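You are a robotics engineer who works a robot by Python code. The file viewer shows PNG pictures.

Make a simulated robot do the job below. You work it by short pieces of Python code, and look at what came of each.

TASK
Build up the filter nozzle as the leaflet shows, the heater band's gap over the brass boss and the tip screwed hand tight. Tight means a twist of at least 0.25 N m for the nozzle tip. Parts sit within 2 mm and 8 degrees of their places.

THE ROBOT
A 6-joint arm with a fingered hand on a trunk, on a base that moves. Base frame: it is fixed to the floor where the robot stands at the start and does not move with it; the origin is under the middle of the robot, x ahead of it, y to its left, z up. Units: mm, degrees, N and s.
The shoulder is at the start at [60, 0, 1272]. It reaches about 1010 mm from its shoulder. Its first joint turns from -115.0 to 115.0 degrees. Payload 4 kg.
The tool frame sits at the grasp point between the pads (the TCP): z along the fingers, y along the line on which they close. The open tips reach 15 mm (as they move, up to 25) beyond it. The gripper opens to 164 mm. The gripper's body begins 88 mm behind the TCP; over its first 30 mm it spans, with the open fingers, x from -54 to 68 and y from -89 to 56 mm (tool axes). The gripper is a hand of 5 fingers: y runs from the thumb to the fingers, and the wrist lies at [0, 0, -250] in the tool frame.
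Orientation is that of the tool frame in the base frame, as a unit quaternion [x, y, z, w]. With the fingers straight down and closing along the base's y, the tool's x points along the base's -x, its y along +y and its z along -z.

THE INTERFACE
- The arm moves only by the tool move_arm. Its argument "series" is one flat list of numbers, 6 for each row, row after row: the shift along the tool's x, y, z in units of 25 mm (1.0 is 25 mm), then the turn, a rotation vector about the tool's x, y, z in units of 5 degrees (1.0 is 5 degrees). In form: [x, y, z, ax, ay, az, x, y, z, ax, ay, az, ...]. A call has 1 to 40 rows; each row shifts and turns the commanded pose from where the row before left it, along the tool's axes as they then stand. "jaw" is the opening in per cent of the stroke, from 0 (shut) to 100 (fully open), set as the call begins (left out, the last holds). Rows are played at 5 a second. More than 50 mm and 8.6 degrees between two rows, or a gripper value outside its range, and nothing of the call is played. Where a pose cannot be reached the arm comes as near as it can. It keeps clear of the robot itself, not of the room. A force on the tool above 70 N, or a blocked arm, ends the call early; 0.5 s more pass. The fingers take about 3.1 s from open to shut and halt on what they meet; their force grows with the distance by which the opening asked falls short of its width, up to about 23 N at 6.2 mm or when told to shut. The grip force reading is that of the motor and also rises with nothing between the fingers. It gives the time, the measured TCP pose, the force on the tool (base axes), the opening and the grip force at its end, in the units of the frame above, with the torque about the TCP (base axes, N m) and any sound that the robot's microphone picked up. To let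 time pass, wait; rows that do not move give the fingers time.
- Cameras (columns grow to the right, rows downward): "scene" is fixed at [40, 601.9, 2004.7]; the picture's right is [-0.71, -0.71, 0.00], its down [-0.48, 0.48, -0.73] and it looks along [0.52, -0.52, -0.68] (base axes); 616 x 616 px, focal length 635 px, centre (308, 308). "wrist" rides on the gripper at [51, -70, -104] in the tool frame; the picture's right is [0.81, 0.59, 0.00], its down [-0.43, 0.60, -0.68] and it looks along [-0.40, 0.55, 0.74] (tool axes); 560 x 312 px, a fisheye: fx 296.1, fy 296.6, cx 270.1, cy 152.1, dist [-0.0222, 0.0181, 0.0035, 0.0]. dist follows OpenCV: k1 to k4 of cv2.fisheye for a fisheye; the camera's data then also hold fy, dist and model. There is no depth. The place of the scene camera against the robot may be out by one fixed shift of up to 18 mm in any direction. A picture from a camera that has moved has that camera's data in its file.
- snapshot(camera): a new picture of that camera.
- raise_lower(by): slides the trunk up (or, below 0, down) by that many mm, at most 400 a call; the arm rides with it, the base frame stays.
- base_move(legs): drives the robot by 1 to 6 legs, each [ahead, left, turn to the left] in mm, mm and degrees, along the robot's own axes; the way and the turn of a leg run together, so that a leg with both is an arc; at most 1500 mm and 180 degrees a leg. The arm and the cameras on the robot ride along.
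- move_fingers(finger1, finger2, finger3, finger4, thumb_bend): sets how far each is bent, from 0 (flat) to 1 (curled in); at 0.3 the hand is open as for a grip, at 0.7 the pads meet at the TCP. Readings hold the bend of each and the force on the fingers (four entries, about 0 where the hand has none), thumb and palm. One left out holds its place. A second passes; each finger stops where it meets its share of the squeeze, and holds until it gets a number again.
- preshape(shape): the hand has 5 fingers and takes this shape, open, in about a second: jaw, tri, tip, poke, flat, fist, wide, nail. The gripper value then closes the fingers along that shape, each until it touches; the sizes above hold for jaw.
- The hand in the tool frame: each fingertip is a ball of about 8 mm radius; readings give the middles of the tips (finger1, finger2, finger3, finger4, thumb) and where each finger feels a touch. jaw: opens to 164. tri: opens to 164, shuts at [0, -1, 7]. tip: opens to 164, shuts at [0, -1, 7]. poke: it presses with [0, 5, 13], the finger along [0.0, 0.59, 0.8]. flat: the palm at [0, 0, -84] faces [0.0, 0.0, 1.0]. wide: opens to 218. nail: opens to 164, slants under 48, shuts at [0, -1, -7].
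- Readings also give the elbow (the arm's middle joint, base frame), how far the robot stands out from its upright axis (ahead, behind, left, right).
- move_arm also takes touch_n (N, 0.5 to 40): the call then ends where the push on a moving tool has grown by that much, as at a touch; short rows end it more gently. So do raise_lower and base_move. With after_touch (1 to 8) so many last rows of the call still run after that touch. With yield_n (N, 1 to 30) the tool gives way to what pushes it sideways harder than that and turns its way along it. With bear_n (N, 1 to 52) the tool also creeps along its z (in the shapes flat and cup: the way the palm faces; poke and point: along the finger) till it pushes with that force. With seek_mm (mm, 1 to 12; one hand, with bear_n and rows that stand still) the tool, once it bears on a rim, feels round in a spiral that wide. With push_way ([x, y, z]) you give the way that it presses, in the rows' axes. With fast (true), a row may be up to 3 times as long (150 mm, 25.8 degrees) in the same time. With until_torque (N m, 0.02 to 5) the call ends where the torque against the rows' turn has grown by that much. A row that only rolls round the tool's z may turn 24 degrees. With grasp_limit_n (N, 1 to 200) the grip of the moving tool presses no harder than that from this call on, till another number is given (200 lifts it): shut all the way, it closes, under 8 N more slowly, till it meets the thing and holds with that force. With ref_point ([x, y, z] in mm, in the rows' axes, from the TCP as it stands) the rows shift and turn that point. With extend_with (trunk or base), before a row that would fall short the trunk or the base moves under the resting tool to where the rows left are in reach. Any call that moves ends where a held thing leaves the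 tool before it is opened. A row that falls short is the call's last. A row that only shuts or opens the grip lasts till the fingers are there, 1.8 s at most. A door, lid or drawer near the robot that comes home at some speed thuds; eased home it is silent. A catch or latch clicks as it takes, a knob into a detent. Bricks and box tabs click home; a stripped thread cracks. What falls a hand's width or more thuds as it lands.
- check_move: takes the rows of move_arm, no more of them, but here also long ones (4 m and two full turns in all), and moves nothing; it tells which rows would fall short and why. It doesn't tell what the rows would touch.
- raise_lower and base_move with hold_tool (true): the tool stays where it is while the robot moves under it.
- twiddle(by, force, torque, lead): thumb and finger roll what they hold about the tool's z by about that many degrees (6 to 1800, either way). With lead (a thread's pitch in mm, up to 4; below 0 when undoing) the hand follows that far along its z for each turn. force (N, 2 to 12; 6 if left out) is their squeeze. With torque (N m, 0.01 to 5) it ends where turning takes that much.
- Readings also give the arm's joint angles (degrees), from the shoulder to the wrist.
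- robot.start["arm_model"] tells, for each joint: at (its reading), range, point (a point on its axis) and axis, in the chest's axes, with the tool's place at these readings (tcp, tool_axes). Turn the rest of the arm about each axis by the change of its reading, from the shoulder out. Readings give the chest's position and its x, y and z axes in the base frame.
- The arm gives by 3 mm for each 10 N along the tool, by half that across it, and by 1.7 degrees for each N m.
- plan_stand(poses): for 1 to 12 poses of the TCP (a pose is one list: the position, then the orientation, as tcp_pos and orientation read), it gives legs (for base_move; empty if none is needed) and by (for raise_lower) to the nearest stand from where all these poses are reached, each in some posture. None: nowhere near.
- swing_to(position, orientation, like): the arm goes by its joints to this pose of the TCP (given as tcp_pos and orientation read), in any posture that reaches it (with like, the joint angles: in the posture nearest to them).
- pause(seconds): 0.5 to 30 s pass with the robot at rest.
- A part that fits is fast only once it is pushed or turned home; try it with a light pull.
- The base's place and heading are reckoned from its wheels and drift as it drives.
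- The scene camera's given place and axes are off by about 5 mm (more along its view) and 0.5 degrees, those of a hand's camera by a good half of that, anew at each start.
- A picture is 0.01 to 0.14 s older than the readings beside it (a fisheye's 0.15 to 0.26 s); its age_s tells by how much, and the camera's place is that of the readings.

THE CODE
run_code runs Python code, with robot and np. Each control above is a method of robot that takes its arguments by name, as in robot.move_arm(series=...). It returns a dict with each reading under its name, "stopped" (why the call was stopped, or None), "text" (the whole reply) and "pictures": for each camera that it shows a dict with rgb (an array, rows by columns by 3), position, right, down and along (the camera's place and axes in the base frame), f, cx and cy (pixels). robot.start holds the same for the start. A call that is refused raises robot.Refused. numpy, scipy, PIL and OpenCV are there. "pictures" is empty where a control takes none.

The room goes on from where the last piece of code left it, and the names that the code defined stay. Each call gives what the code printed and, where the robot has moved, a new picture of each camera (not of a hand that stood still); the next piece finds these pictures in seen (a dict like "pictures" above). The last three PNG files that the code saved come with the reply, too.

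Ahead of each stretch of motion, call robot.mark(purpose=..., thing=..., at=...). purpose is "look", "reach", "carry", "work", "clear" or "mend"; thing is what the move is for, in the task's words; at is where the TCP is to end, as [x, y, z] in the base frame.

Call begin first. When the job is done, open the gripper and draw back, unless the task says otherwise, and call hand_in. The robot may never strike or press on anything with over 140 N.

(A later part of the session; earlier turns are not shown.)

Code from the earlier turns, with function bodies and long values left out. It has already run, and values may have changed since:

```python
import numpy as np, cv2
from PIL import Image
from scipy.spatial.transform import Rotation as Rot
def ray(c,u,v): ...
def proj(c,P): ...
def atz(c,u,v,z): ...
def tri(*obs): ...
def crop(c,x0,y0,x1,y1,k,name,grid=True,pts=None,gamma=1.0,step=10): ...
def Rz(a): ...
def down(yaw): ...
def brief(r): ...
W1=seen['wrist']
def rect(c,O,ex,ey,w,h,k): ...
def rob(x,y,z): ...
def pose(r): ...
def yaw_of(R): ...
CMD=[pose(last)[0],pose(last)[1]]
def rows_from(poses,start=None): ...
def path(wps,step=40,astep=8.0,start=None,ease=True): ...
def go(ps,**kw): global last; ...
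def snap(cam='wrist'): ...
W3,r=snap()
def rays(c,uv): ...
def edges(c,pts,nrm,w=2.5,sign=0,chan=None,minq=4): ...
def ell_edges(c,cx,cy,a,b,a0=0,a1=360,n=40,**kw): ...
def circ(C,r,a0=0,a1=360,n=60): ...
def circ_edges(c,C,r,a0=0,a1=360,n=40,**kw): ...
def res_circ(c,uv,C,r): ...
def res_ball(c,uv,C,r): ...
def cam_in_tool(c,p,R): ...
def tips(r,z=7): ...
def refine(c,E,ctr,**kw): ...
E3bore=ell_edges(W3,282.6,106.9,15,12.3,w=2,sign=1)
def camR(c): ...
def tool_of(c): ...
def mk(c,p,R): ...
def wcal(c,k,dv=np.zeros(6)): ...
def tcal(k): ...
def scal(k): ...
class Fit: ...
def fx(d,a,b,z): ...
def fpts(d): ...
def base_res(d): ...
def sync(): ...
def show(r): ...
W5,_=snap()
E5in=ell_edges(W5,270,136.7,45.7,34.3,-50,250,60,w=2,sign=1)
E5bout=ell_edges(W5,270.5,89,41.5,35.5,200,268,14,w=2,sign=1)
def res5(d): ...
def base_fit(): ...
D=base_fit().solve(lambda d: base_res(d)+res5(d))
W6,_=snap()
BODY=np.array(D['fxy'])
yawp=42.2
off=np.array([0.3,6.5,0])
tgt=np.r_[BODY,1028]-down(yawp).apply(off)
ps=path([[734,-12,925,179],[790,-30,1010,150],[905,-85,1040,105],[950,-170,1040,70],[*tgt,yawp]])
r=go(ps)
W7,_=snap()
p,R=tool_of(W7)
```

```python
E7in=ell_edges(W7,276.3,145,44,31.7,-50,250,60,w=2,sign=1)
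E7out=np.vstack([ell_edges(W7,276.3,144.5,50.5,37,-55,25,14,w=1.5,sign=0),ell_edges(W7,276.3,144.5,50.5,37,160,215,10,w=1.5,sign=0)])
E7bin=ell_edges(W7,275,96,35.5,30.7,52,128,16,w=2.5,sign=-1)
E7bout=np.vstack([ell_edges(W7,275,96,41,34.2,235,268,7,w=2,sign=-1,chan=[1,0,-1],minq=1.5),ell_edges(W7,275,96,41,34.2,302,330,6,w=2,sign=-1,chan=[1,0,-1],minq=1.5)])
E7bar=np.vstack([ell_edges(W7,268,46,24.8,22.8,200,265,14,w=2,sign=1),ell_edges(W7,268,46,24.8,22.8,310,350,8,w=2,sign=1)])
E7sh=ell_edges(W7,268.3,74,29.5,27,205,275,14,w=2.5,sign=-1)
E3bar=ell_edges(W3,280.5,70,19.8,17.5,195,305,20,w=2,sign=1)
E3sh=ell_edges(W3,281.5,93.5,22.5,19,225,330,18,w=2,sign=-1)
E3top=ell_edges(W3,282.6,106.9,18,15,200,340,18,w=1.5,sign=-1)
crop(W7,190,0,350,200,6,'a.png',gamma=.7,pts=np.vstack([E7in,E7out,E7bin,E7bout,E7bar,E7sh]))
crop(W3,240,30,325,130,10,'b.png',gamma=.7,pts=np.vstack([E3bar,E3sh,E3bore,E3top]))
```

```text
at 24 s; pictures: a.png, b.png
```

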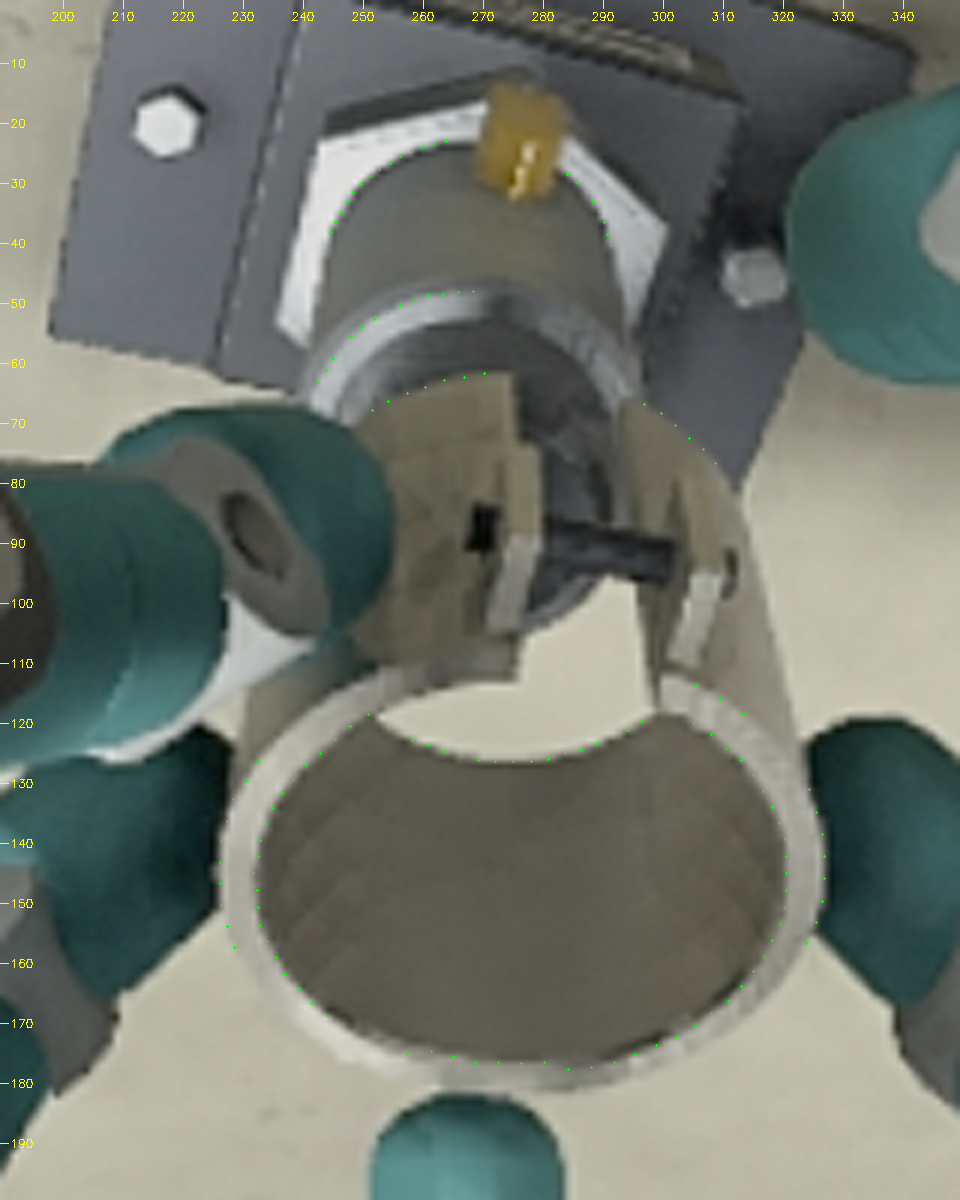

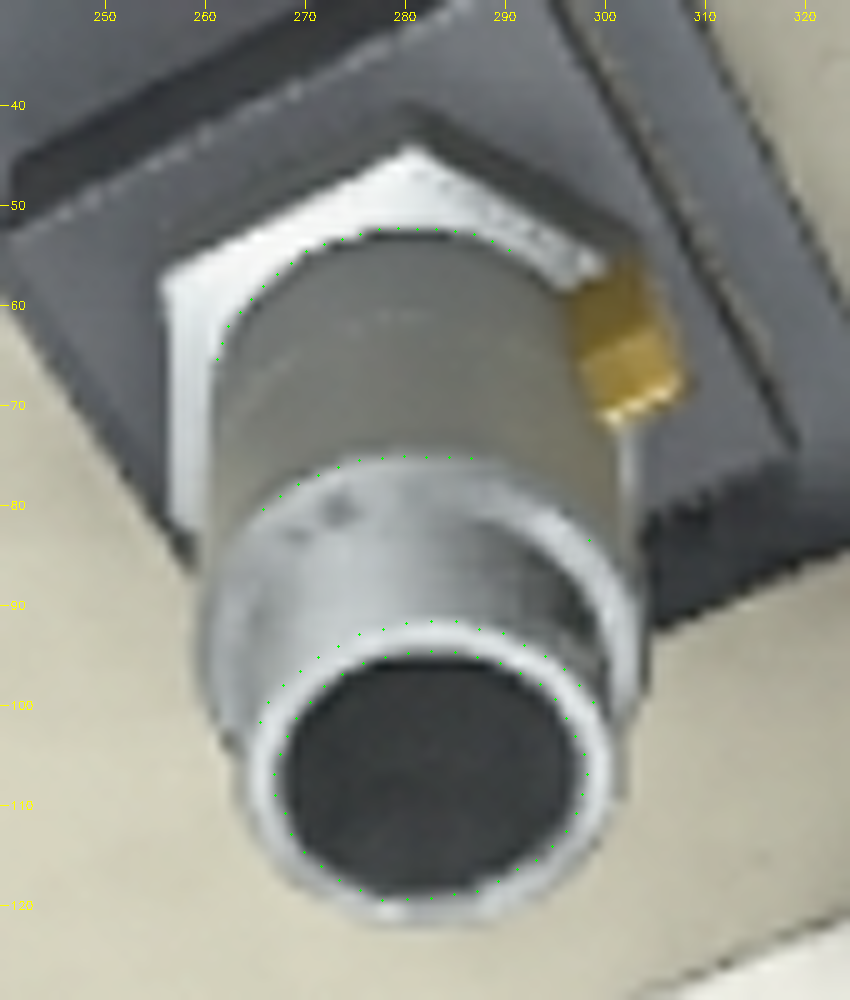

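```python
def hexp(d,az): 
    a=np.radians(az); return fx(d,d['rh']*np.cos(a),d['rh']*np.sin(a),d['zh'])
def inframe(c,p,R):
    "camera c expressed in the frame (p,R)"
    return mk(c,R.inv().apply(np.array(c['position'])-p),R.inv()*camR(c))
FLIP=Rot.from_euler('x',180,degrees=True)
def res7(d):
    C=wcal(W7,d['k'],d['dW7']);C3=wcal(W3,d['k'],d['dW3']);C5=wcal(W5,d['k'],d['dW5']);P=fpts(d);R=[]
    R.append((proj(C,[P['sR'],P['sL'],P['pFR'],P['bNL'],P['pNL'],hexp(d,-30),hexp(d,30),hexp(d,-150)])-[(217.3,20.3),(315.3,45.7),(197.5,55.3),(313.5,16),(342.7,9),(242.3,23.2),(235.5,53),(300.8,37)])/.4)
    R.append((proj(C3,[hexp(d,-30),hexp(d,30)])-[(280.8,44),(255.4,57.4)])/.4)
    R.append((proj(C5,[P['tFL'],P['pFL'],P['pNL'],P['tNL'],P['bNL']])-[(534.3,146.6),(540.7,155.4),(525.2,202.9),(520.6,195.5),(556.7,205.3)])/.4)
    for c,E,z,r_ in [(C,E7bar,d['zh'],d['rbar']),(C3,E3bar,d['zh'],d['rbar']),(C,E7sh,d['zs'],d['rbar']),(C3,E3sh,d['zs'],d['rbar']),(C3,E3top,d['ztop'],d['rtop'])]:
        R.append(res_circ(c,E,fx(d,0,0,z),r_)/.6)
    cb=inframe(tcal(d['k']),d['bp'],Rot.from_rotvec([*d['bt'],0],degrees=True)*FLIP)
    top=np.zeros(3);bot=np.array([0,0,-d['bh']])
    R+=[res_circ(cb,E7in,top,d['bri'])/.6,res_circ(cb,E7out,top,d['bro'])/.6,res_circ(cb,E7bin,bot,d['bri'])/.6,res_circ(cb,E7bout,bot,d['bro'])/.8]
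    return R
def fit7():
    f=base_fit(); f.add('dW7',np.zeros(6),[.8,.8,.8,.12,.12,.12]);f.add('rh',28);f.add('zh',903);f.add('rbar',20);f.add('zs',950);f.add('rtop',15);f.add('bp',[0,6.5,-3]);f.add('bt',[0,0],2); return f
D=fit7().solve(lambda d: base_res(d)+res5(d)+res7(d)); K=D['k']
def truepose(c,dv):
    p,R=tool_of(c); return p+dv[:3],Rot.from_rotvec(dv[3:],degrees=True)*R
p,R=truepose(W7,D['dW7']); RB=Rot.from_rotvec([*D['bt'],0],degrees=True)
top=p+R.apply(D['bp']); ax=(R*RB).apply([0,0,1]); bot=top+ax*D['bh']
print('tool',p,'band top',top,'bottom',bot,'axis',ax)
C7=wcal(W7,K,D['dW7'])
for a,b,z in [((276.2,112.7),(299.3,118.6),top[2]),((279.6,89.6),(305,95),top[2]-1),((275,61.7),(293.7,65.7),bot[2])]:
    A_,B_=atz(C7,*a,z),atz(C7,*b,z); m=(A_+B_)/2; c0=top if z>1000 else bot
    print('gap',np.linalg.norm(A_-B_).round(1),np.degrees(np.arctan2(*(m-c0)[1::-1])).round(1),np.linalg.norm((m-c0)[:2]).round(1))
P,e=tri((wcal(W3,K,D['dW3']),304,69.7),(C7,276.7,27.5)); print('boss',P,e,np.degrees(np.arctan2(*(P[:2]-D['fxy'])[::-1])))
print('boss w',np.linalg.norm(atz(C7,269,28,920)-atz(C7,282.3,30.5,920)))
```

```text
k [ 0.84  0.94 -0.61 -0.29  0.26  0.13] +- [0.46 0.52 0.93 0.13 0.09 0.08]
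ks [32.62 -2.41 -0.6  -0.35  0.57  1.25] +- [ 7.26  7.01 10.68  0.32  0.31  0.33]
fxy [ 959.09 -239.15] +- [0.75 0.72]
fyaw -8.93 +- 0.16
T 857.41 +- 0.97
plate [59.43 40.91] +- [0.25 0.2 ]
blk 30.81 +- 0.15
hp 10.93 +- 0.37
hb 33.99 +- 0.44
ztop 974.14 +- 0.96
sx 46.48 +- 0.27
sh 4.01 +- 0.51
rb 12.4 +- 0.11
band [734.81 -13.31] +- [0.69 0.68]
bh 43.05 +- 0.3
bri 20.65 +- 0.1
bro 23.55 +- 0.12
rt 54.13 +- 0.39
zt 7.01 +- 0.3
rball 9.81 +- 0.13
dW2 [ 0.07 -0.11 -0.13 -0.   -0.01  0.02] +- [0.74 0.71 0.75 0.11 0.1  0.1 ]
dW3 [-0.36  0.13  0.08 -0.05 -0.25 -0.05] +- [0.65 0.58 0.68 0.11 0.17 0.12]
dW4 [0.49 1.44 0.17 0.09 0.08 0.12] +- [0.63 0.72 0.61 0.1  0.12 0.1 ]
dW5 [ 0.67 -0.31 -0.19 -0.02  0.01  0.03] +- [0.61 0.7  0.55 0.09 0.1  0.09]
dW7 [-1.1  -0.75  0.07  0.33  0.42  0.1 ] +- [0.75 0.7  0.68 0.21 0.2  0.13]
rh 27.62 +- 0.23
zh 904.64 +- 1.04
rbar 19.28 +- 0.15
zs 954.79 +- 1.06
rtop 14.86 +- 0.17
bp [ 0.3   7.77 -2.82] +- [0.35 0.5  0.84]
bt [0.36 0.31] +- [0.21 0.21]
rms [1.06, 1.15, 0.69, 0.97, 0.43, 0.77, 0.45, 1.95, 0.29, 0.27, 0.51, 0.26, 0.53, 0.46, 0.55, 0.44, 1.32, 0.48, 1.12, 0.31, 1.15, 1.63, 0.72, 0.44, 0.53, 0.69, 1.1, 0.22, 1.03, 0.31, 0.36, 0.22]
tool [ 961.89572831 -245.73053993 1025.79591505] band top [ 956.47413431 -240.2253299  1028.73119484] bottom [ 955.92400876 -240.20295797  985.6885501 ] axis [-1.27798967e-02  5.19719533e-04 -9.99918199e-01]
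gap 10.4 -97.0 19.6
gap 10.7 -95.0 30.7
gap 10.4 -95.9 22.8
boss [ 955.68638508 -263.40086415  929.09221957] [0.25198239867147254, 0.25198239867154193] -97.99725480796458
boss w 9.976125130688567
at 24 s; pictures: none, as the robot has not moved
```

```python
def interp(p0,R0,p1,R1,n,ease=None):
    rv=(R1*R0.inv()).as_rotvec(); out=[]
    for i in range(1,n+1):
        t=i/n; out.append((p0+(p1-p0)*t,Rot.from_rotvec(rv*t)*R0))
    return out
def align(ax): 
    v=np.cross(ax,[0,0,-1]); return Rot.from_rotvec(v)
CMD[0],CMD[1]=p.copy(),R
R1=Rz(-2.5)*align(ax)*R
BODY=np.array(D['fxy'])
def tcp_for(zbot,R1=R1): return np.r_[BODY,zbot+D['bh']]-R1.apply(D['bp'])
robot.mark(purpose='carry',thing='heater band',at=[float(x) for x in tcp_for(D['zh'])])
r=go([(tcp_for(978),R1),(tcp_for(968),R1),(tcp_for(961),R1)],touch_n=3); show(r)
W8,_=snap(); p8,R8=tool_of(W8); print(tcp_for(961),p8.round(1),yaw_of(R8),R8.apply([0,0,1]).round(4),R1.apply([0,0,1]))
crop(W8,180,0,360,200,6,'a.png',gamma=.7)
```

```text
{'stopped': None, 'time_s': 25.7, 'tcp_pos': [965.9, -244.5, 1002.6], 'ft_force': [-0.4, -1.2, -1.5], 'ft_torque': [-0.01, -0.04, 0.0], 'finger_gap': 36.5, 'gripper_force': 8.8, 'finger forces': [0.1, 7.6, 0.1, 3.7, 5.2, 0.0], 'fingertips': [[50.7, -16.8, 7.4], [21.0, 28.3, 9.0], [-31.6, 43.2, 7.5], [-25.3, -8.5, 9.0], [0.0, -23.4, 8.2]], 'joint angles': [1.3, 15.4, 0.0, 139.2, -0.4, 25.1, -49.9]}
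['bend: [0.48, 0.56, 0.48, 0.6, 0.64]', 'touch: [-, [18.2, 22.5, 9.9], -, [-20.1, -4.9, 9.4], [-0.2, -15.9, 8.1]]', "joints allow a turn about the tool's z of: [220.0, -120.0]"]
[ 964.30681372 -244.88867209 1001.18327289] [ 964.8 -244.1 1003.7] 39.7377894517291 [ 0.0054  0.0035 -1.    ] [ 4.72074768e-05  8.32191785e-03 -9.99965371e-01]
at 26 s; pictures: scene, wrist, a.png
```

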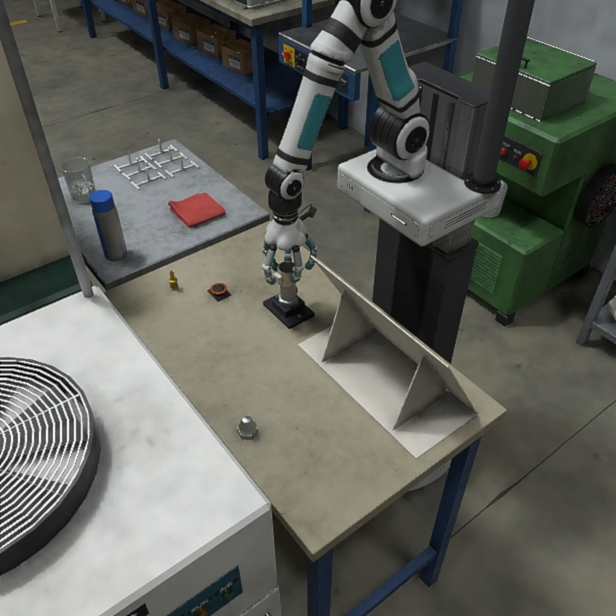

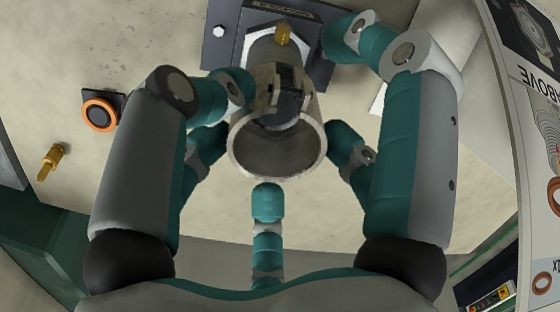

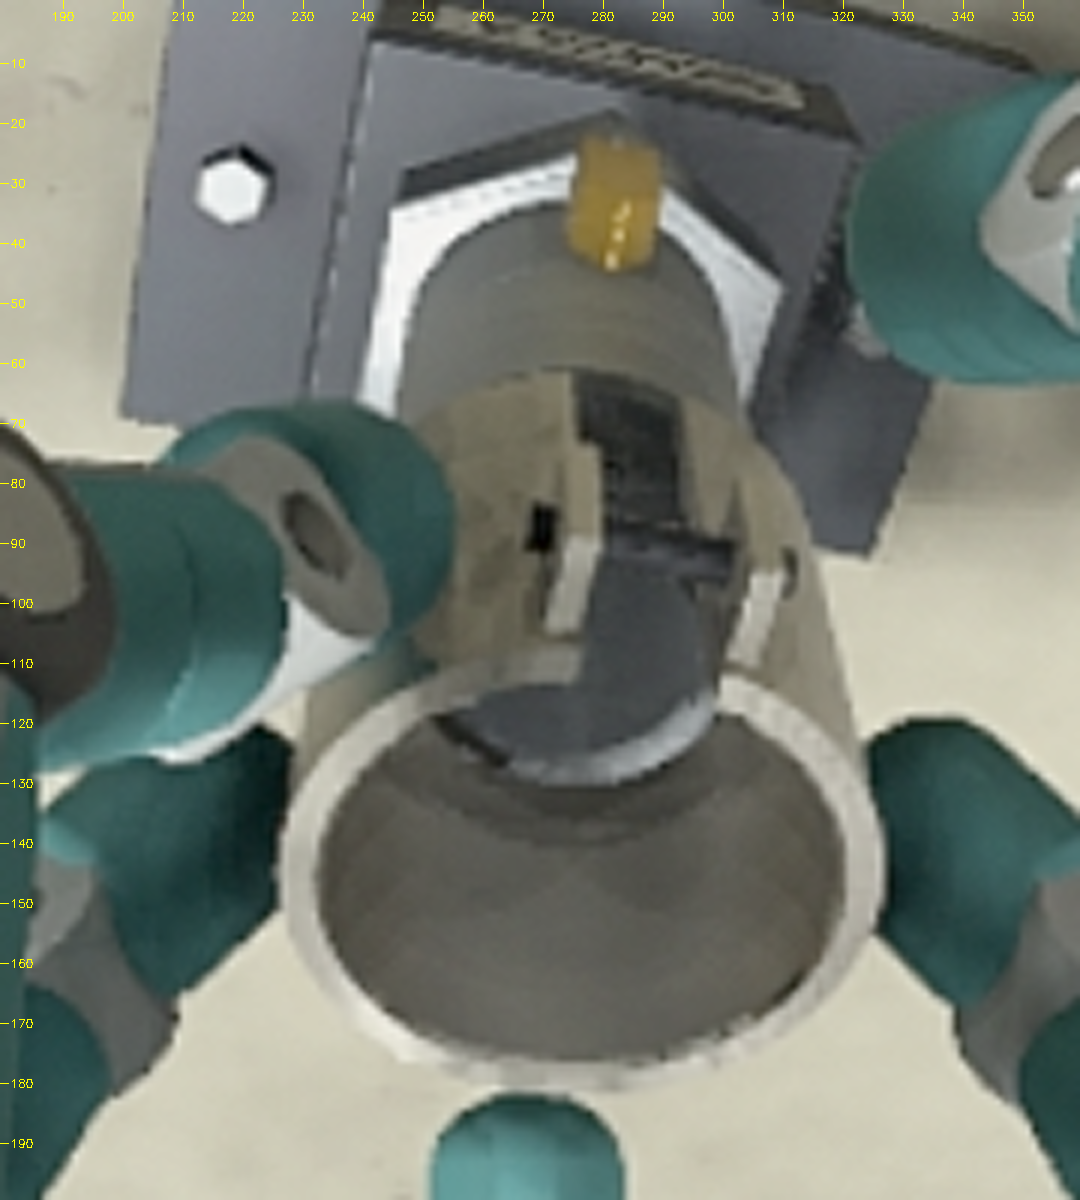

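```python
def locate(c,pts,circs=(),sig=(1.5,.35),show=False):
    "view pose against the fixture; pts: {name or hex azimuth: uv}; circs: (E,z,r)"
    P=fpts(D); X=[P[k] if isinstance(k,str) else hexp(D,k) for k in pts]; uv=np.array(list(pts.values()))
    f=Fit(); f.add('dv',np.zeros(6),[sig[0]]*3+[sig[1]]*3)
    def fun(d):
        C=wcal(c,K,d['dv']); return ([(proj(C,X)-uv)/.4] if len(X) else [])+[res_circ(C,E,fx(D,0,0,z),r_)/.6 for E,z,r_ in circs]
    return f.solve(fun,show=True)['dv']
pts8={'sR':(218.2,31),'pFR':(199.6,69),'pFL':(324.8,92.6),'bNR':(241.3,6),'bNL':(322.6,23.3),-30:(244.6,34.4),-150:(309.8,47)}
dv=locate(W8,pts8); C8=wcal(W8,K,dv)
E8bar=np.vstack([circ_edges(C8,fx(D,0,0,D['zh']),D['rbar'],-75,-10,12,w=1.5,sign=1),circ_edges(C8,fx(D,0,0,D['zh']),D['rbar'],-165,-125,8,w=1.5,sign=1)])
E8top=circ_edges(C8,fx(D,0,0,D['ztop']),D['rtop'],70,135,12,w=2,sign=-1)
dv=locate(W8,pts8,[(E8bar,D['zh'],D['rbar']),(E8top,D['ztop'],D['rtop'])]); C8=wcal(W8,K,dv)
p,R=truepose(W8,dv); top=p+R.apply(D['bp']); ax=(R*RB).apply([0,0,1]); bot=top+ax*D['bh']
print('tool',p,'top',top-np.r_[BODY,0],'bottom',bot-np.r_[BODY,0],'axis',ax)
for a,b,z in [((276.2,112.7),(299.3,118.6),top[2]),((275,61.7),(293.7,65.7),bot[2])]:
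    A_,B_=atz(C8,*a,z),atz(C8,*b,z); m=(A_+B_)/2; c0=top if z>1000 else bot
    print('gap',np.degrees(np.arctan2(*(m-c0)[1::-1])).round(1),np.degrees(np.arctan2(*(m[:2]-BODY)[::-1])).round(1))
for uv in [(281.3,43),(283.5,34)]:
    P=atz(C8,*uv,929); print('boss ridge',np.degrees(np.arctan2(*(P[:2]-BODY)[::-1])),np.linalg.norm(P[:2]-BODY))
crop(W8,180,0,360,200,6,'a.png',gamma=.7,pts=np.vstack([E8bar,E8top,proj(C8,circ(fx(D,0,0,D['zs']),D['rbar'])),proj(C8,circ(fx(D,0,0,D['ztop']),D['rb']))]))
```

```text
dv [-1.18 -0.82 -1.3   0.03 -0.05 -0.22] +- [0.5  0.51 0.67 0.25 0.23 0.16]
rms [0.62]
dv [-0.78 -0.24 -0.81 -0.28  0.08 -0.21] +- [0.36 0.41 0.41 0.17 0.19 0.16]
rms [0.87, 0.5, 0.36]
tool [ 964.05444605 -244.34198179 1002.86791901] top [-2.25199228e-01  6.08821315e-01  1.00565389e+03] bottom [-5.39086761e-02  1.90059252e-01  9.62610099e+02] axis [ 0.00397923 -0.00972821 -0.99994476]
gap -100.0 -101.0
gap -98.9 -99.1
boss ridge -98.43277698741585 21.23674705003
boss ridge -98.32602034488272 27.632933692723146
at 26 s; pictures: a.png
```

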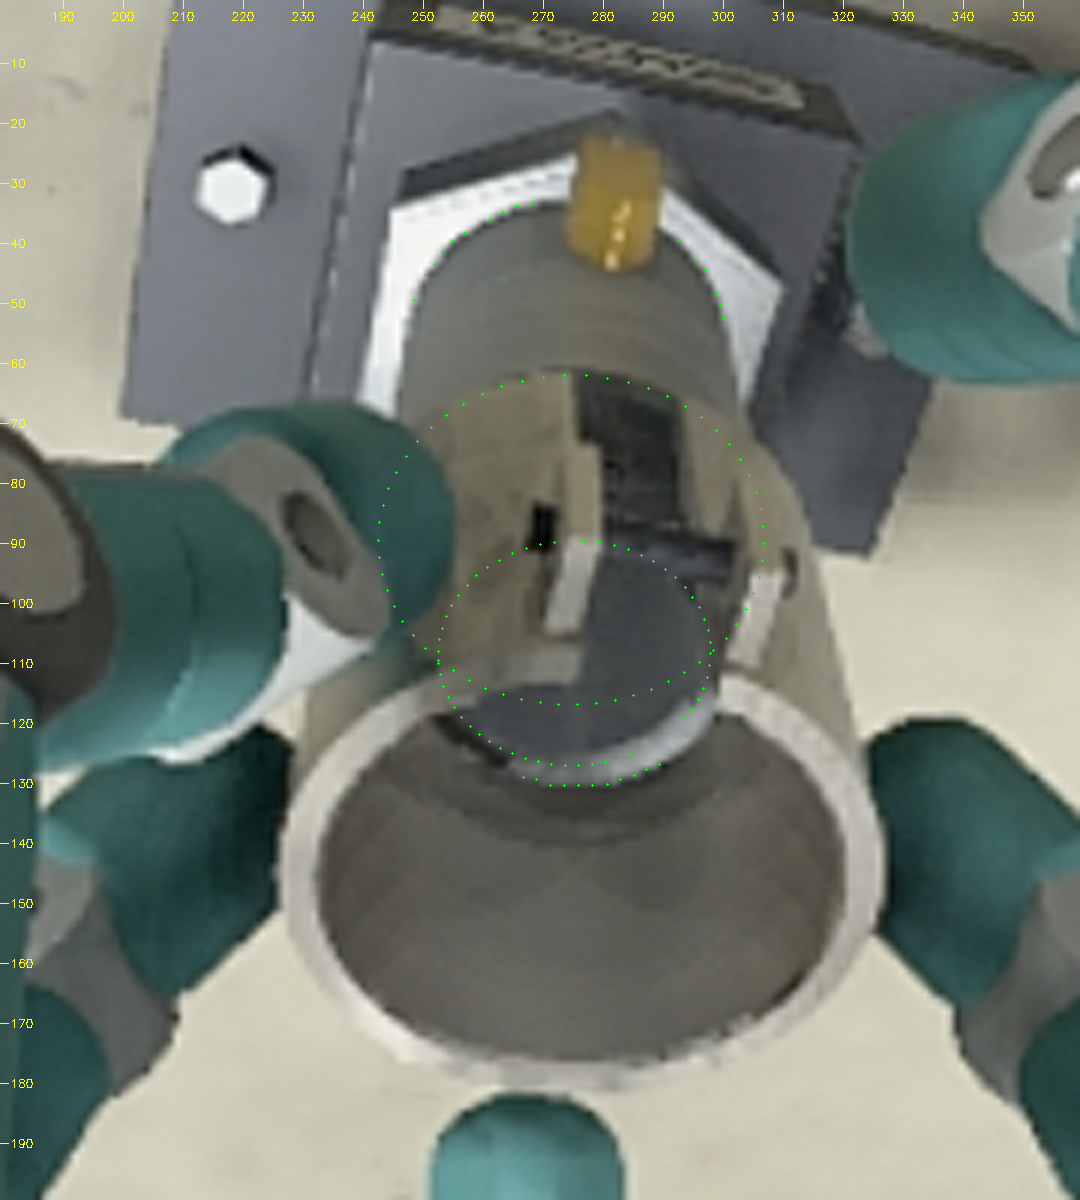

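```python
p0,R0=CMD[0].copy(),CMD[1]
R2=Rz(0.4)*R0
ps=[(p0+[0,0,-dz],R2) for dz in (4,8,12,17,22,27,32,36,40,45,50,54,57,59,61,62.5)]
r=go(ps,touch_n=4); show(r)
W9,_=snap(); p9,R9=tool_of(W9); print(p9.round(1),yaw_of(R9),R9.apply([0,0,1]).round(4),'band bottom',p9[2]-D['bp'][2]-D['bh'])
crop(W9,180,0,360,200,6,'a.png',gamma=.7)
```

```text
{'stopped': "stopped in row 14: the force on the tool changed by as much as was asked; the commanded pose now lies on the row's line, as far along as the tool got", 'time_s': 29.0, 'tcp_pos': [965.8, -246.9, 948.3], 'ft_force': [-0.1, -1.1, -0.4], 'ft_torque': [-0.03, 0.04, 0.01], 'finger_gap': 36.5, 'gripper_force': 9.1, 'finger forces': [0.1, 8.0, 0.0, 3.7, 5.4, 0.1], 'fingertips': [[50.7, -16.8, 7.4], [22.8, 28.1, 10.9], [-31.6, 43.2, 7.5], [-23.7, -7.3, 8.6], [0.0, -23.4, 8.2]], 'joint angles': [1.6, 25.3, 0.0, 137.9, -0.6, 16.7, -50.5]}
['bend: [0.48, 0.56, 0.48, 0.61, 0.64]', 'touch: [-, [19.1, 22.8, 9.9], -, [-19.5, -5.4, 9.2], [0.1, -17.3, 7.7]]', "joints allow a turn about the tool's z of: [220.0, -120.0]", "stopped in row 14: the force on the tool changed by as much as was asked; the commanded pose now lies on the row's line, as far along as the tool got"]
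[ 966.6 -244.2  948.2] 40.298557408921745 [ 3.2e-03  9.0e-04 -1.0e+00] band bottom 907.9265557342164
at 29 s; pictures: scene, wrist, a.png
```

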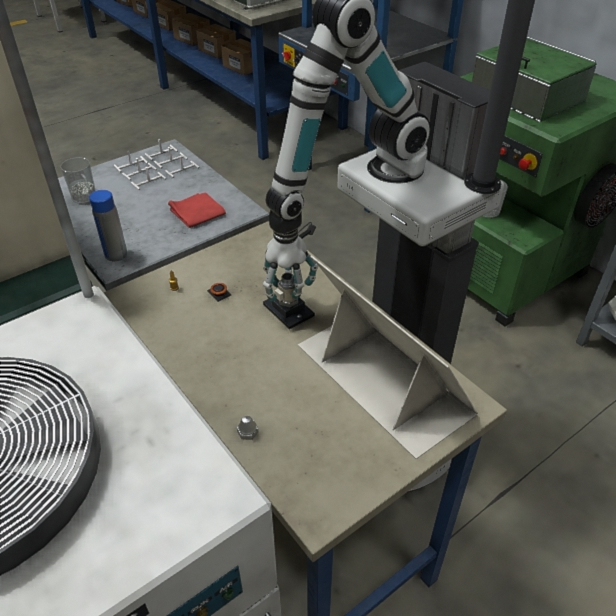

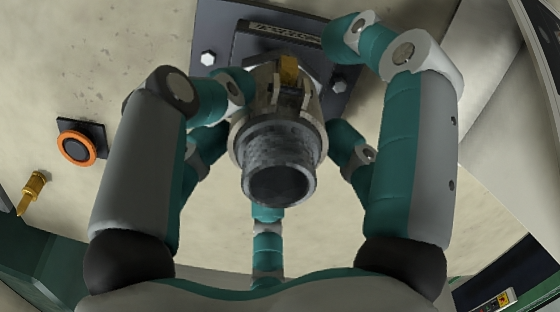

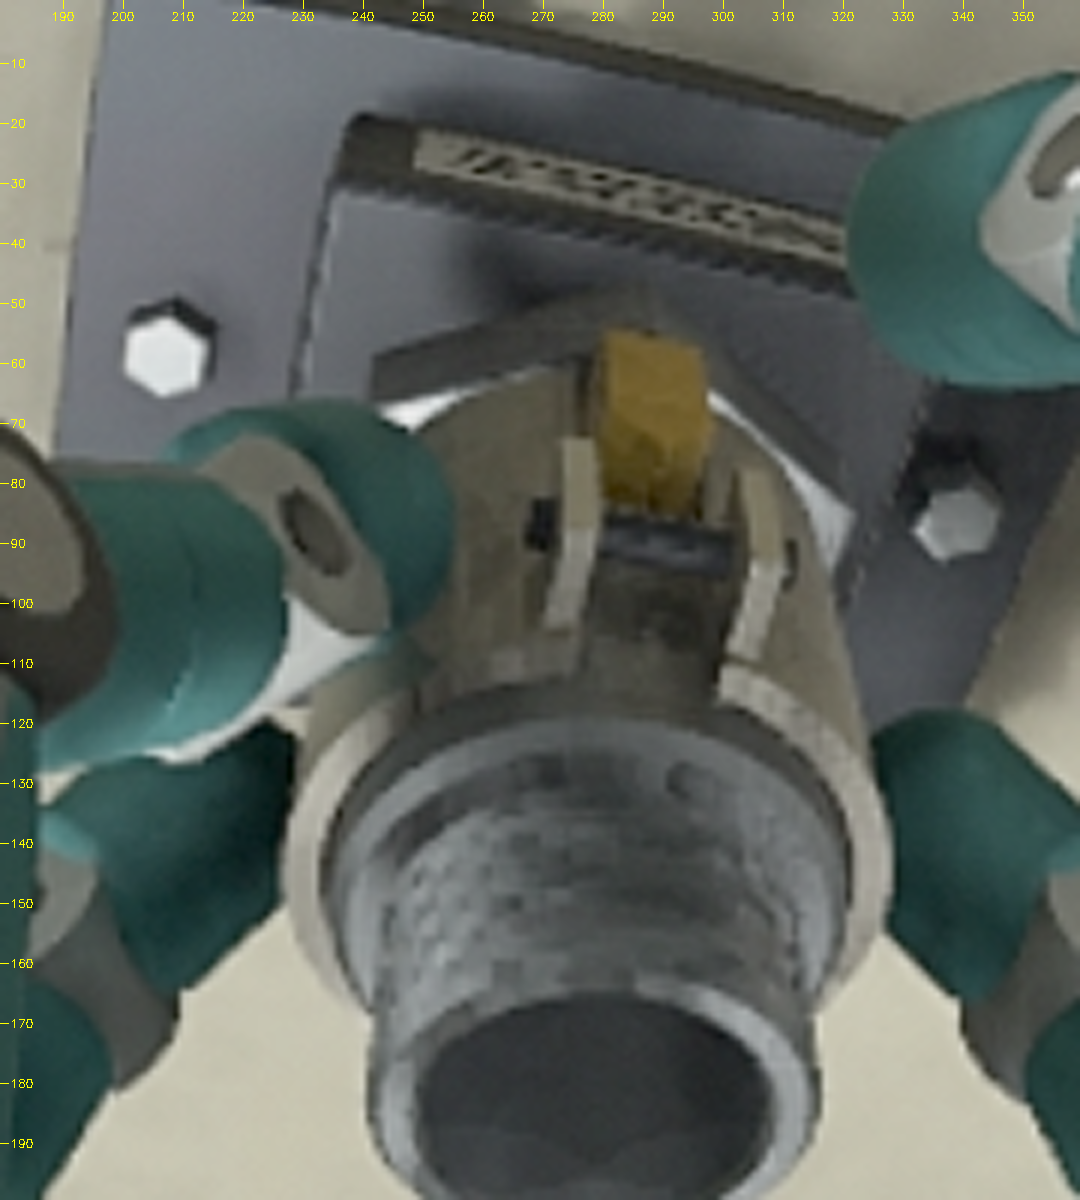

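```python
pts9={'sR':(207.2,59),'sL':(339,86.3),'bNR':(235,31.7),'cNR':(238.3,18.3),-30:(242,67.7),-150:(321.8,85)}
dv=locate(W9,pts9); C9=wcal(W9,K,dv)
E9bore=ell_edges(W9,278.7,184.5,30,19.7,n=40,w=2,sign=1)
E9sh=ell_edges(W9,277.5,151.5,42.7,32.5,175,365,30,w=2,sign=-1)
E9out=np.vstack([ell_edges(W9,277.3,144,51,37,-55,25,14,w=1.5,sign=0),ell_edges(W9,277.3,144,51,37,160,225,10,w=1.5,sign=0)])
E9in=np.vstack([ell_edges(W9,277.3,144.5,44.3,32,-55,20,14,w=1.5,sign=1),ell_edges(W9,277.3,144.5,44.3,32,160,225,10,w=1.5,sign=1)])
E9bot=np.vstack([ell_edges(W9,276,95,41,34.5,232,258,7,w=2,sign=1),ell_edges(W9,276,95,41,34.5,305,335,7,w=2,sign=1)])
def res9(d):
    R=[];P=fpts(d)
    for c,n,pts,cs in [(W8,'dW8',pts8,[(E8bar,'zh','rbar'),(E8top,'ztop','rtop')]),(W9,'dW9',pts9,[(E9bore,'ztop','rb'),(E9sh,'zs','rbar')])]:
        C=wcal(c,d['k'],d[n]); R.append((proj(C,[P[k] if isinstance(k,str) else hexp(d,k) for k in pts])-np.array(list(pts.values())))/.4)
        R+=[res_circ(C,E,fx(d,0,0,d[z]),d[r_])/.6 for E,z,r_ in cs]
    t=d['b9'];R+=[res_circ(C,E9out,t,d['bro'])/.6,res_circ(C,E9in,t,d['bri'])/.6,res_circ(C,E9bot,t-[0,0,d['bh']],d['bro'])/.8]
    return R
def fit9():
    f=fit7(); f.add('dW8',np.zeros(6),[.8,.8,.8,.2,.2,.2]); f.add('dW9',np.zeros(6),[.8,.8,.8,.2,.2,.2]); f.add('b9',[959,-239,949]); return f
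D9=fit9().solve(lambda d: base_res(d)+res5(d)+res7(d)+res9(d))
print('band bottom over flange',D9['b9'][2]-D9['bh']-D9['zh'],'offset',D9['b9'][:2]-D9['fxy'])
crop(W9,180,0,360,220,5,'a.png',gamma=.7,pts=np.vstack([E9bore,E9sh,E9out,E9in,E9bot]))
```

```text
dv [-1.47 -0.73 -0.57 -0.17  0.18 -0.17] +- [0.33 0.44 0.57 0.29 0.27 0.2 ]
rms [2.05]
k [ 1.1   0.65 -1.18 -0.27  0.25  0.14] +- [0.46 0.54 0.92 0.11 0.08 0.08]
ks [32.45 -1.74 -0.6  -0.31  0.57  1.23] +- [ 7.21  7.01 10.75  0.32  0.31  0.33]
fxy [ 959.68 -239.06] +- [0.51 0.6 ]
fyaw -8.84 +- 0.14
T 858.14 +- 0.92
plate [59.52 40.94] +- [0.22 0.19]
blk 30.84 +- 0.13
hp 10.91 +- 0.37
hb 34.15 +- 0.42
ztop 974.55 +- 0.87
sx 46.64 +- 0.21
sh 3.99 +- 0.4
rb 12.45 +- 0.08
band [735.18 -13.13] +- [0.66 0.66]
bh 43.0 +- 0.27
bri 20.67 +- 0.09
bro 23.55 +- 0.11
rt 54.38 +- 0.42
zt 7.01 +- 0.3
rball 9.85 +- 0.14
dW2 [ 0.12  0.07 -0.09  0.02 -0.01  0.01] +- [0.74 0.7  0.74 0.11 0.1  0.1 ]
dW3 [ 0.14  0.28  0.16  0.   -0.21 -0.04] +- [0.56 0.48 0.59 0.1  0.14 0.11]
dW4 [0.59 1.36 0.38 0.05 0.07 0.14] +- [0.65 0.73 0.61 0.1  0.11 0.1 ]
dW5 [ 0.8  -0.44 -0.03 -0.06  0.01  0.05] +- [0.63 0.72 0.54 0.09 0.1  0.09]
dW7 [-0.47 -1.05  0.41  0.6   0.45  0.13] +- [0.55 0.62 0.64 0.22 0.19 0.14]
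rh 27.63 +- 0.16
zh 905.42 +- 0.9
rbar 19.52 +- 0.1
zs 955.01 +- 0.89
rtop 14.88 +- 0.15
bp [ 0.53  7.46 -3.33] +- [0.35 0.5  0.84]
bt [0.43 0.34] +- [0.21 0.21]
dW8 [-0.22 -0.32 -0.35 -0.08  0.07 -0.1 ] +- [0.52 0.52 0.53 0.16 0.15 0.15]
dW9 [-1.24  0.28 -0.49 -0.54 -0.07 -0.07] +- [0.5  0.51 0.48 0.17 0.11 0.16]
b9 [ 959.72 -239.32  951.59] +- [0.51 0.64 0.99]
rms [1.08, 1.12, 0.73, 0.98, 0.44, 0.77, 0.47, 1.97, 0.27, 0.28, 0.51, 0.26, 0.53, 0.44, 0.55, 0.44, 1.32, 0.49, 1.18, 0.28, 1.32, 1.54, 0.65, 0.33, 0.56, 0.81, 0.93, 0.22, 1.02, 0.31, 0.36, 0.22, 0.75, 0.36, 0.35, 2.26, 0.56, 0.41, 0.37, 0.31, 0.37]
band bottom over flange 3.177173825683667 offset [ 0.0381916  -0.26602261]
at 29 s; pictures: a.png
```

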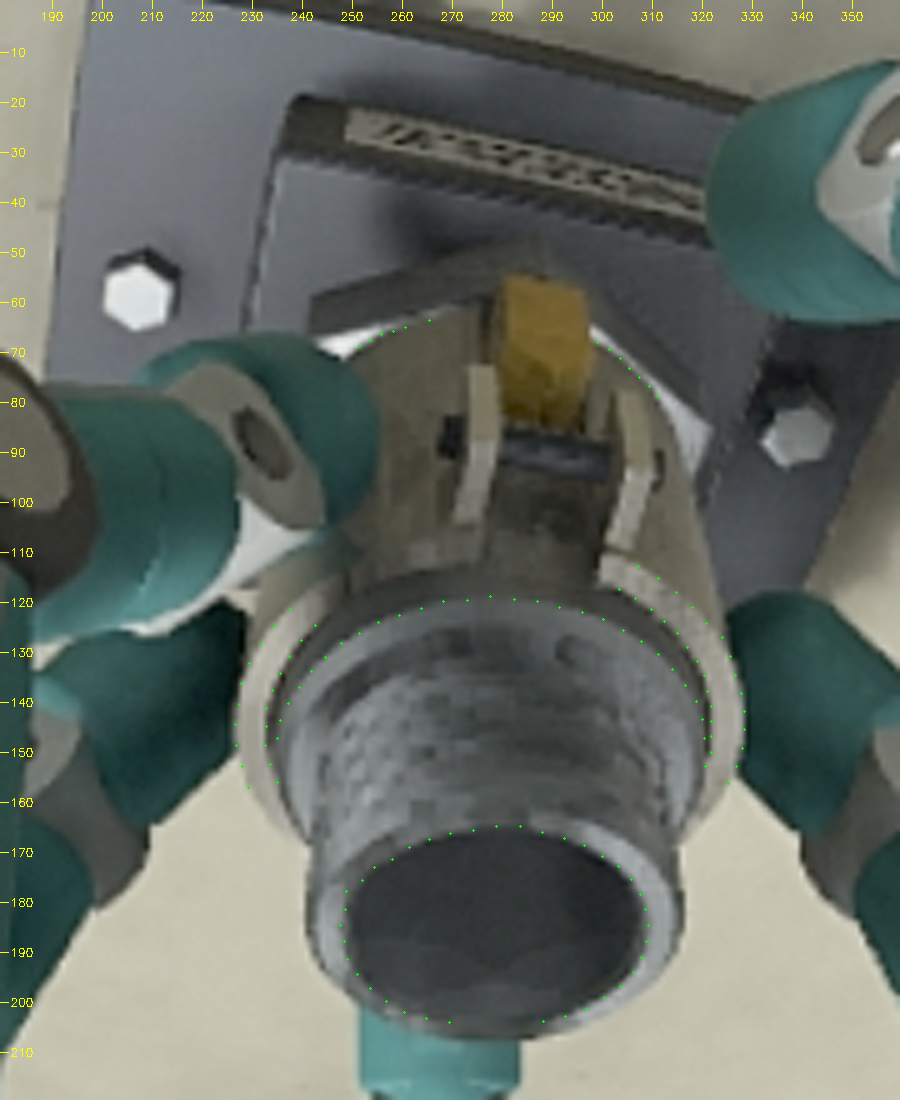

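```python
D=D9;K=D['k'];BODY=np.array(D['fxy'])
robot.mark(purpose='work',thing='heater band',at=[966,-245,945])
r=robot.move_arm(series=[0.]*6*6,bear_n=4); last=r; show(r)
W10,_=snap(); p,R=tool_of(W10); print(p.round(1),yaw_of(R),R.apply([0,0,1]).round(4))
crop(W10,180,0,360,220,5,'a.png',gamma=.7,pts=np.vstack([E9bore,E9sh,E9out,E9in,E9bot]))
```

```text
{'stopped': None, 'time_s': 30.3, 'tcp_pos': [965.8, -246.9, 947.9], 'ft_force': [0.3, -0.6, 2.3], 'ft_torque': [-0.02, 0.06, -0.02], 'finger_gap': 36.5, 'gripper_force': 9.0, 'finger forces': [0.0, 8.3, 0.1, 4.0, 5.6, 0.0], 'fingertips': [[50.7, -16.8, 7.4], [22.8, 28.1, 10.9], [-31.6, 43.2, 7.5], [-23.7, -7.3, 8.6], [0.0, -23.4, 8.2]], 'joint angles': [1.6, 25.4, 0.0, 137.9, -0.6, 16.5, -50.5]}
['mean force: [-0.49, -1.55, 2.46]', 'bend: [0.48, 0.56, 0.48, 0.61, 0.64]', 'touch: [-, [19.1, 23.1, 10.2], -, [-19.2, -4.8, 8.4], [0.0, -17.0, 8.3]]', "joints allow a turn about the tool's z of: [220.0, -120.0]"]
[ 966.6 -244.3  947.7] 40.2939993956182 [ 0.0032  0.0015 -1.    ]
at 30 s; pictures: scene, wrist, a.png
```

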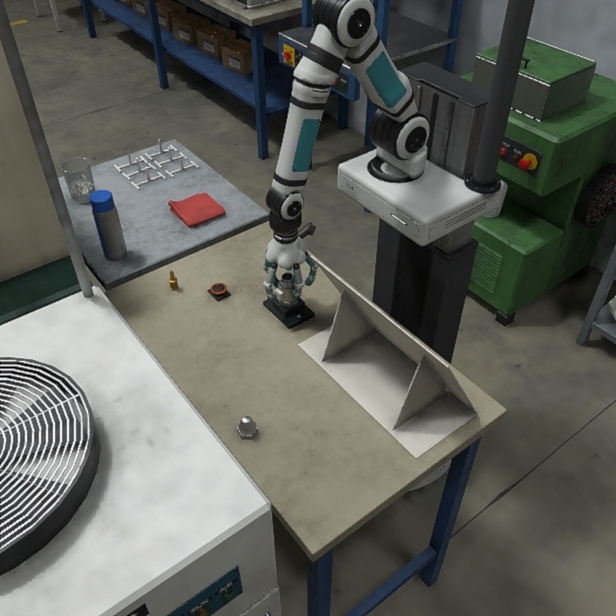

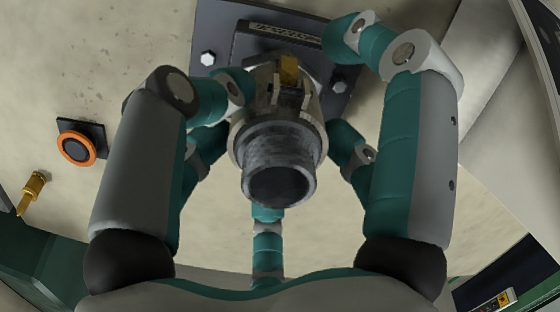

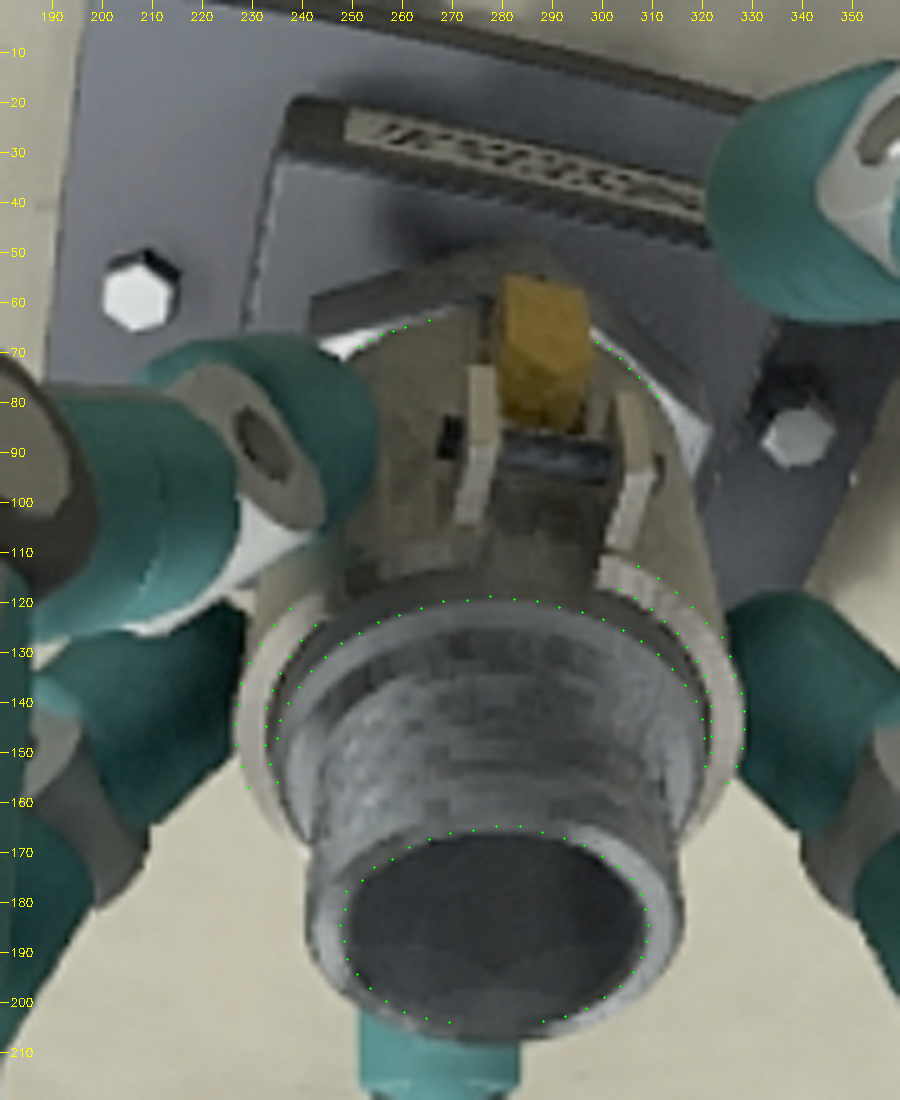

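```python
C9=wcal(W9,K,D['dW9']);P=fpts(D)
print(dict(zip(pts9,(proj(C9,[P[k] if isinstance(k,str) else hexp(D,k) for k in pts9])-np.array(list(pts9.values()))).round(1).tolist())))
def seg(a,b,n=12): return np.linspace(a,b,n)
hx=np.vstack([seg(hexp(D,a),hexp(D,a+60)) for a in (-150,-90)]); hb=hx.copy(); hb[:,2]=D['T']+D['hb']
crop(W9,230,40,335,110,12,'a.png',gamma=.8,pts=proj(C9,np.vstack([hx,hb,circ(fx(D,0,0,D['zh']),D['bro'],-170,-20,30)])),step=5)
C7=wcal(W7,K,D['dW7'])
Ct=tri((wcal(W1,K),167,240),(scal(D['ks']),311,255.5))[0]; print(Ct)
u=np.array([np.cos(np.radians(-8.85)),np.sin(np.radians(-8.85)),0]);v=np.array([-u[1],u[0],0]); eyy=-v*.5+np.array([0,0,-.866])
Image.fromarray(rect(C7,np.array([842,-205,1118.])-130*u,u,eyy,150,300,4)).save('b.png')
crop(W7,470,0,560,290,4,'c.png',step=20)
```

```text
{'sR': [-0.1, -0.0], 'sL': [-0.0, -0.2], 'bNR': [0.0, -1.9], 'cNR': [0.5, 0.1], -30: [-2.4, 0.1], -150: [0.1, 0.1]}
[ 842.19491244 -205.15550905 1122.83936038]
at 30 s; pictures: a.png, b.png, c.png
```

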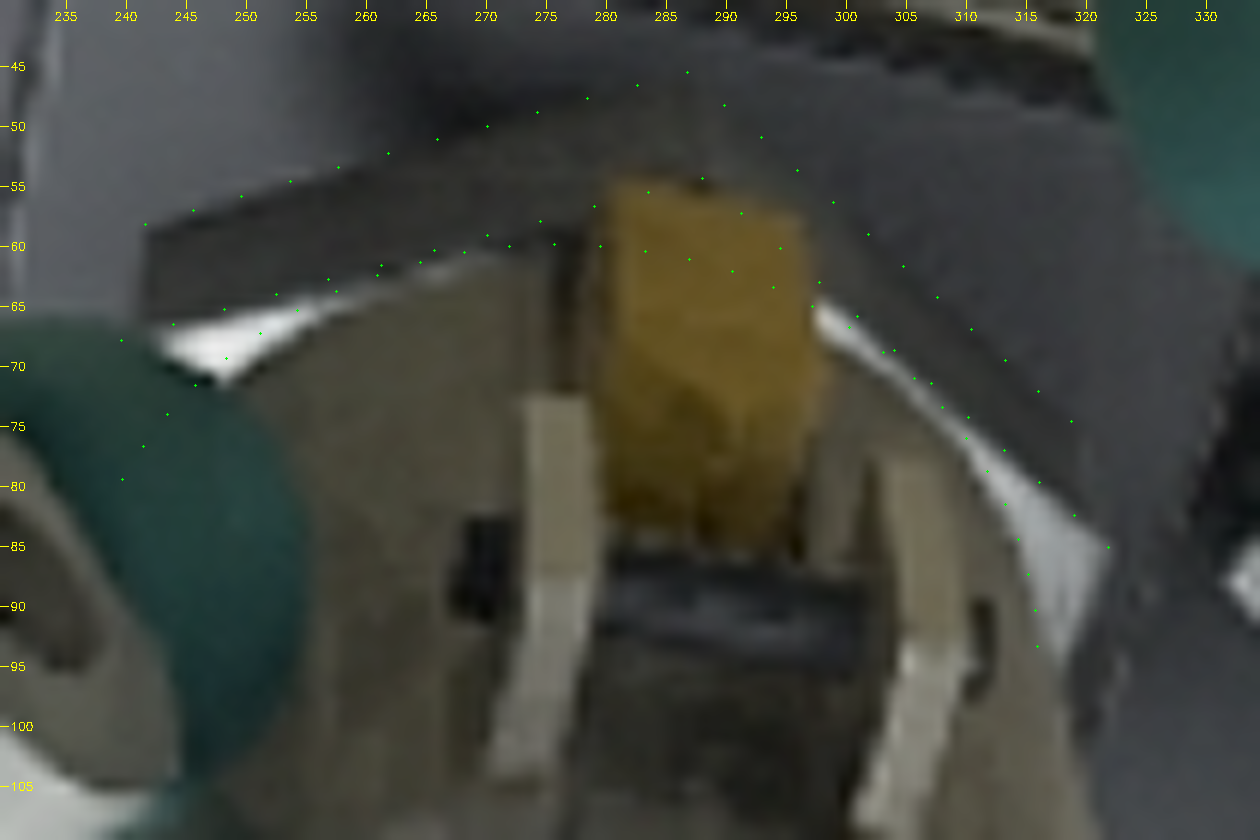

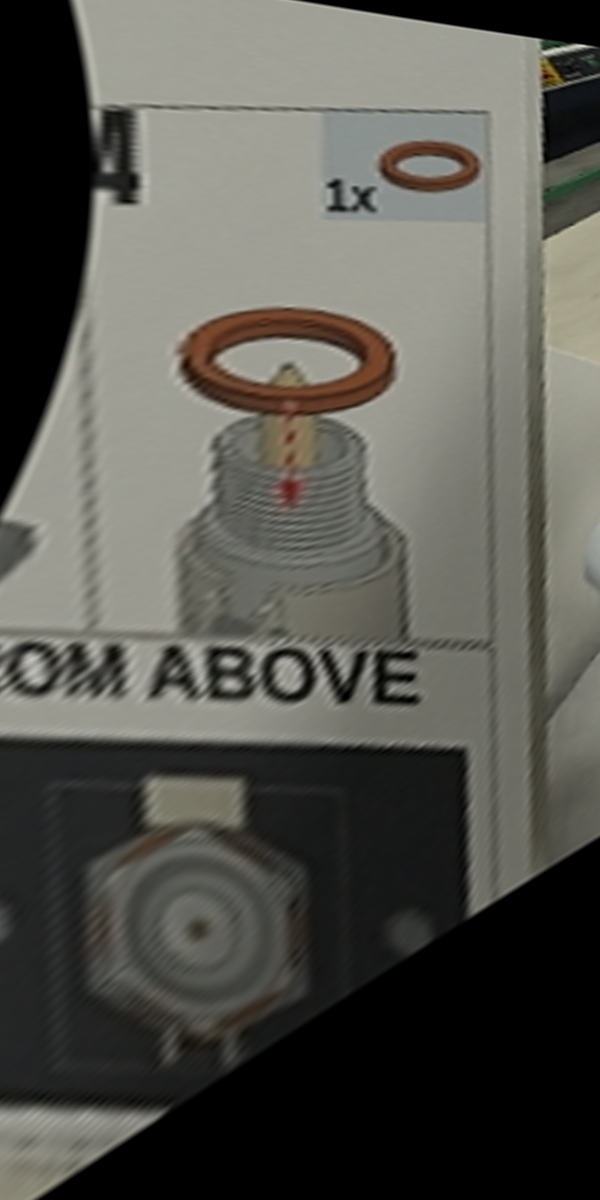

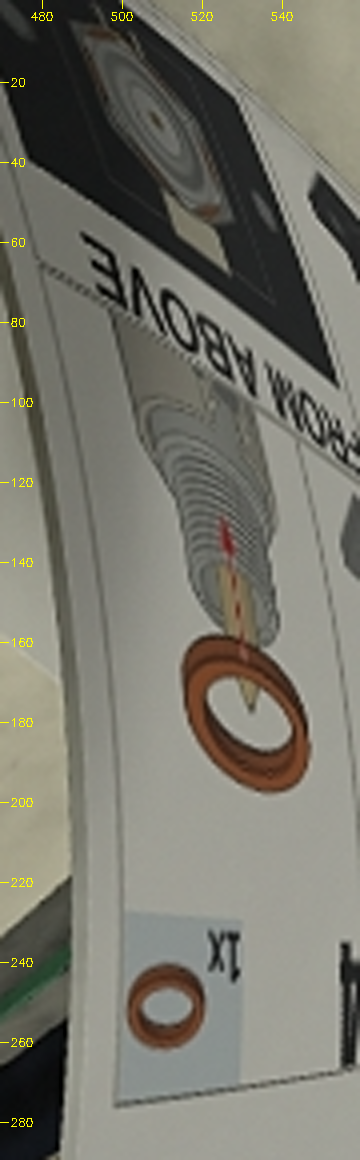

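```python
crop(W7,25,62,135,170,9,'a.png',gamma=.8,step=5)
crop(W9,8,110,118,225,9,'b.png',gamma=.8,step=5)
```

```text
at 30 s; pictures: a.png, b.png
```

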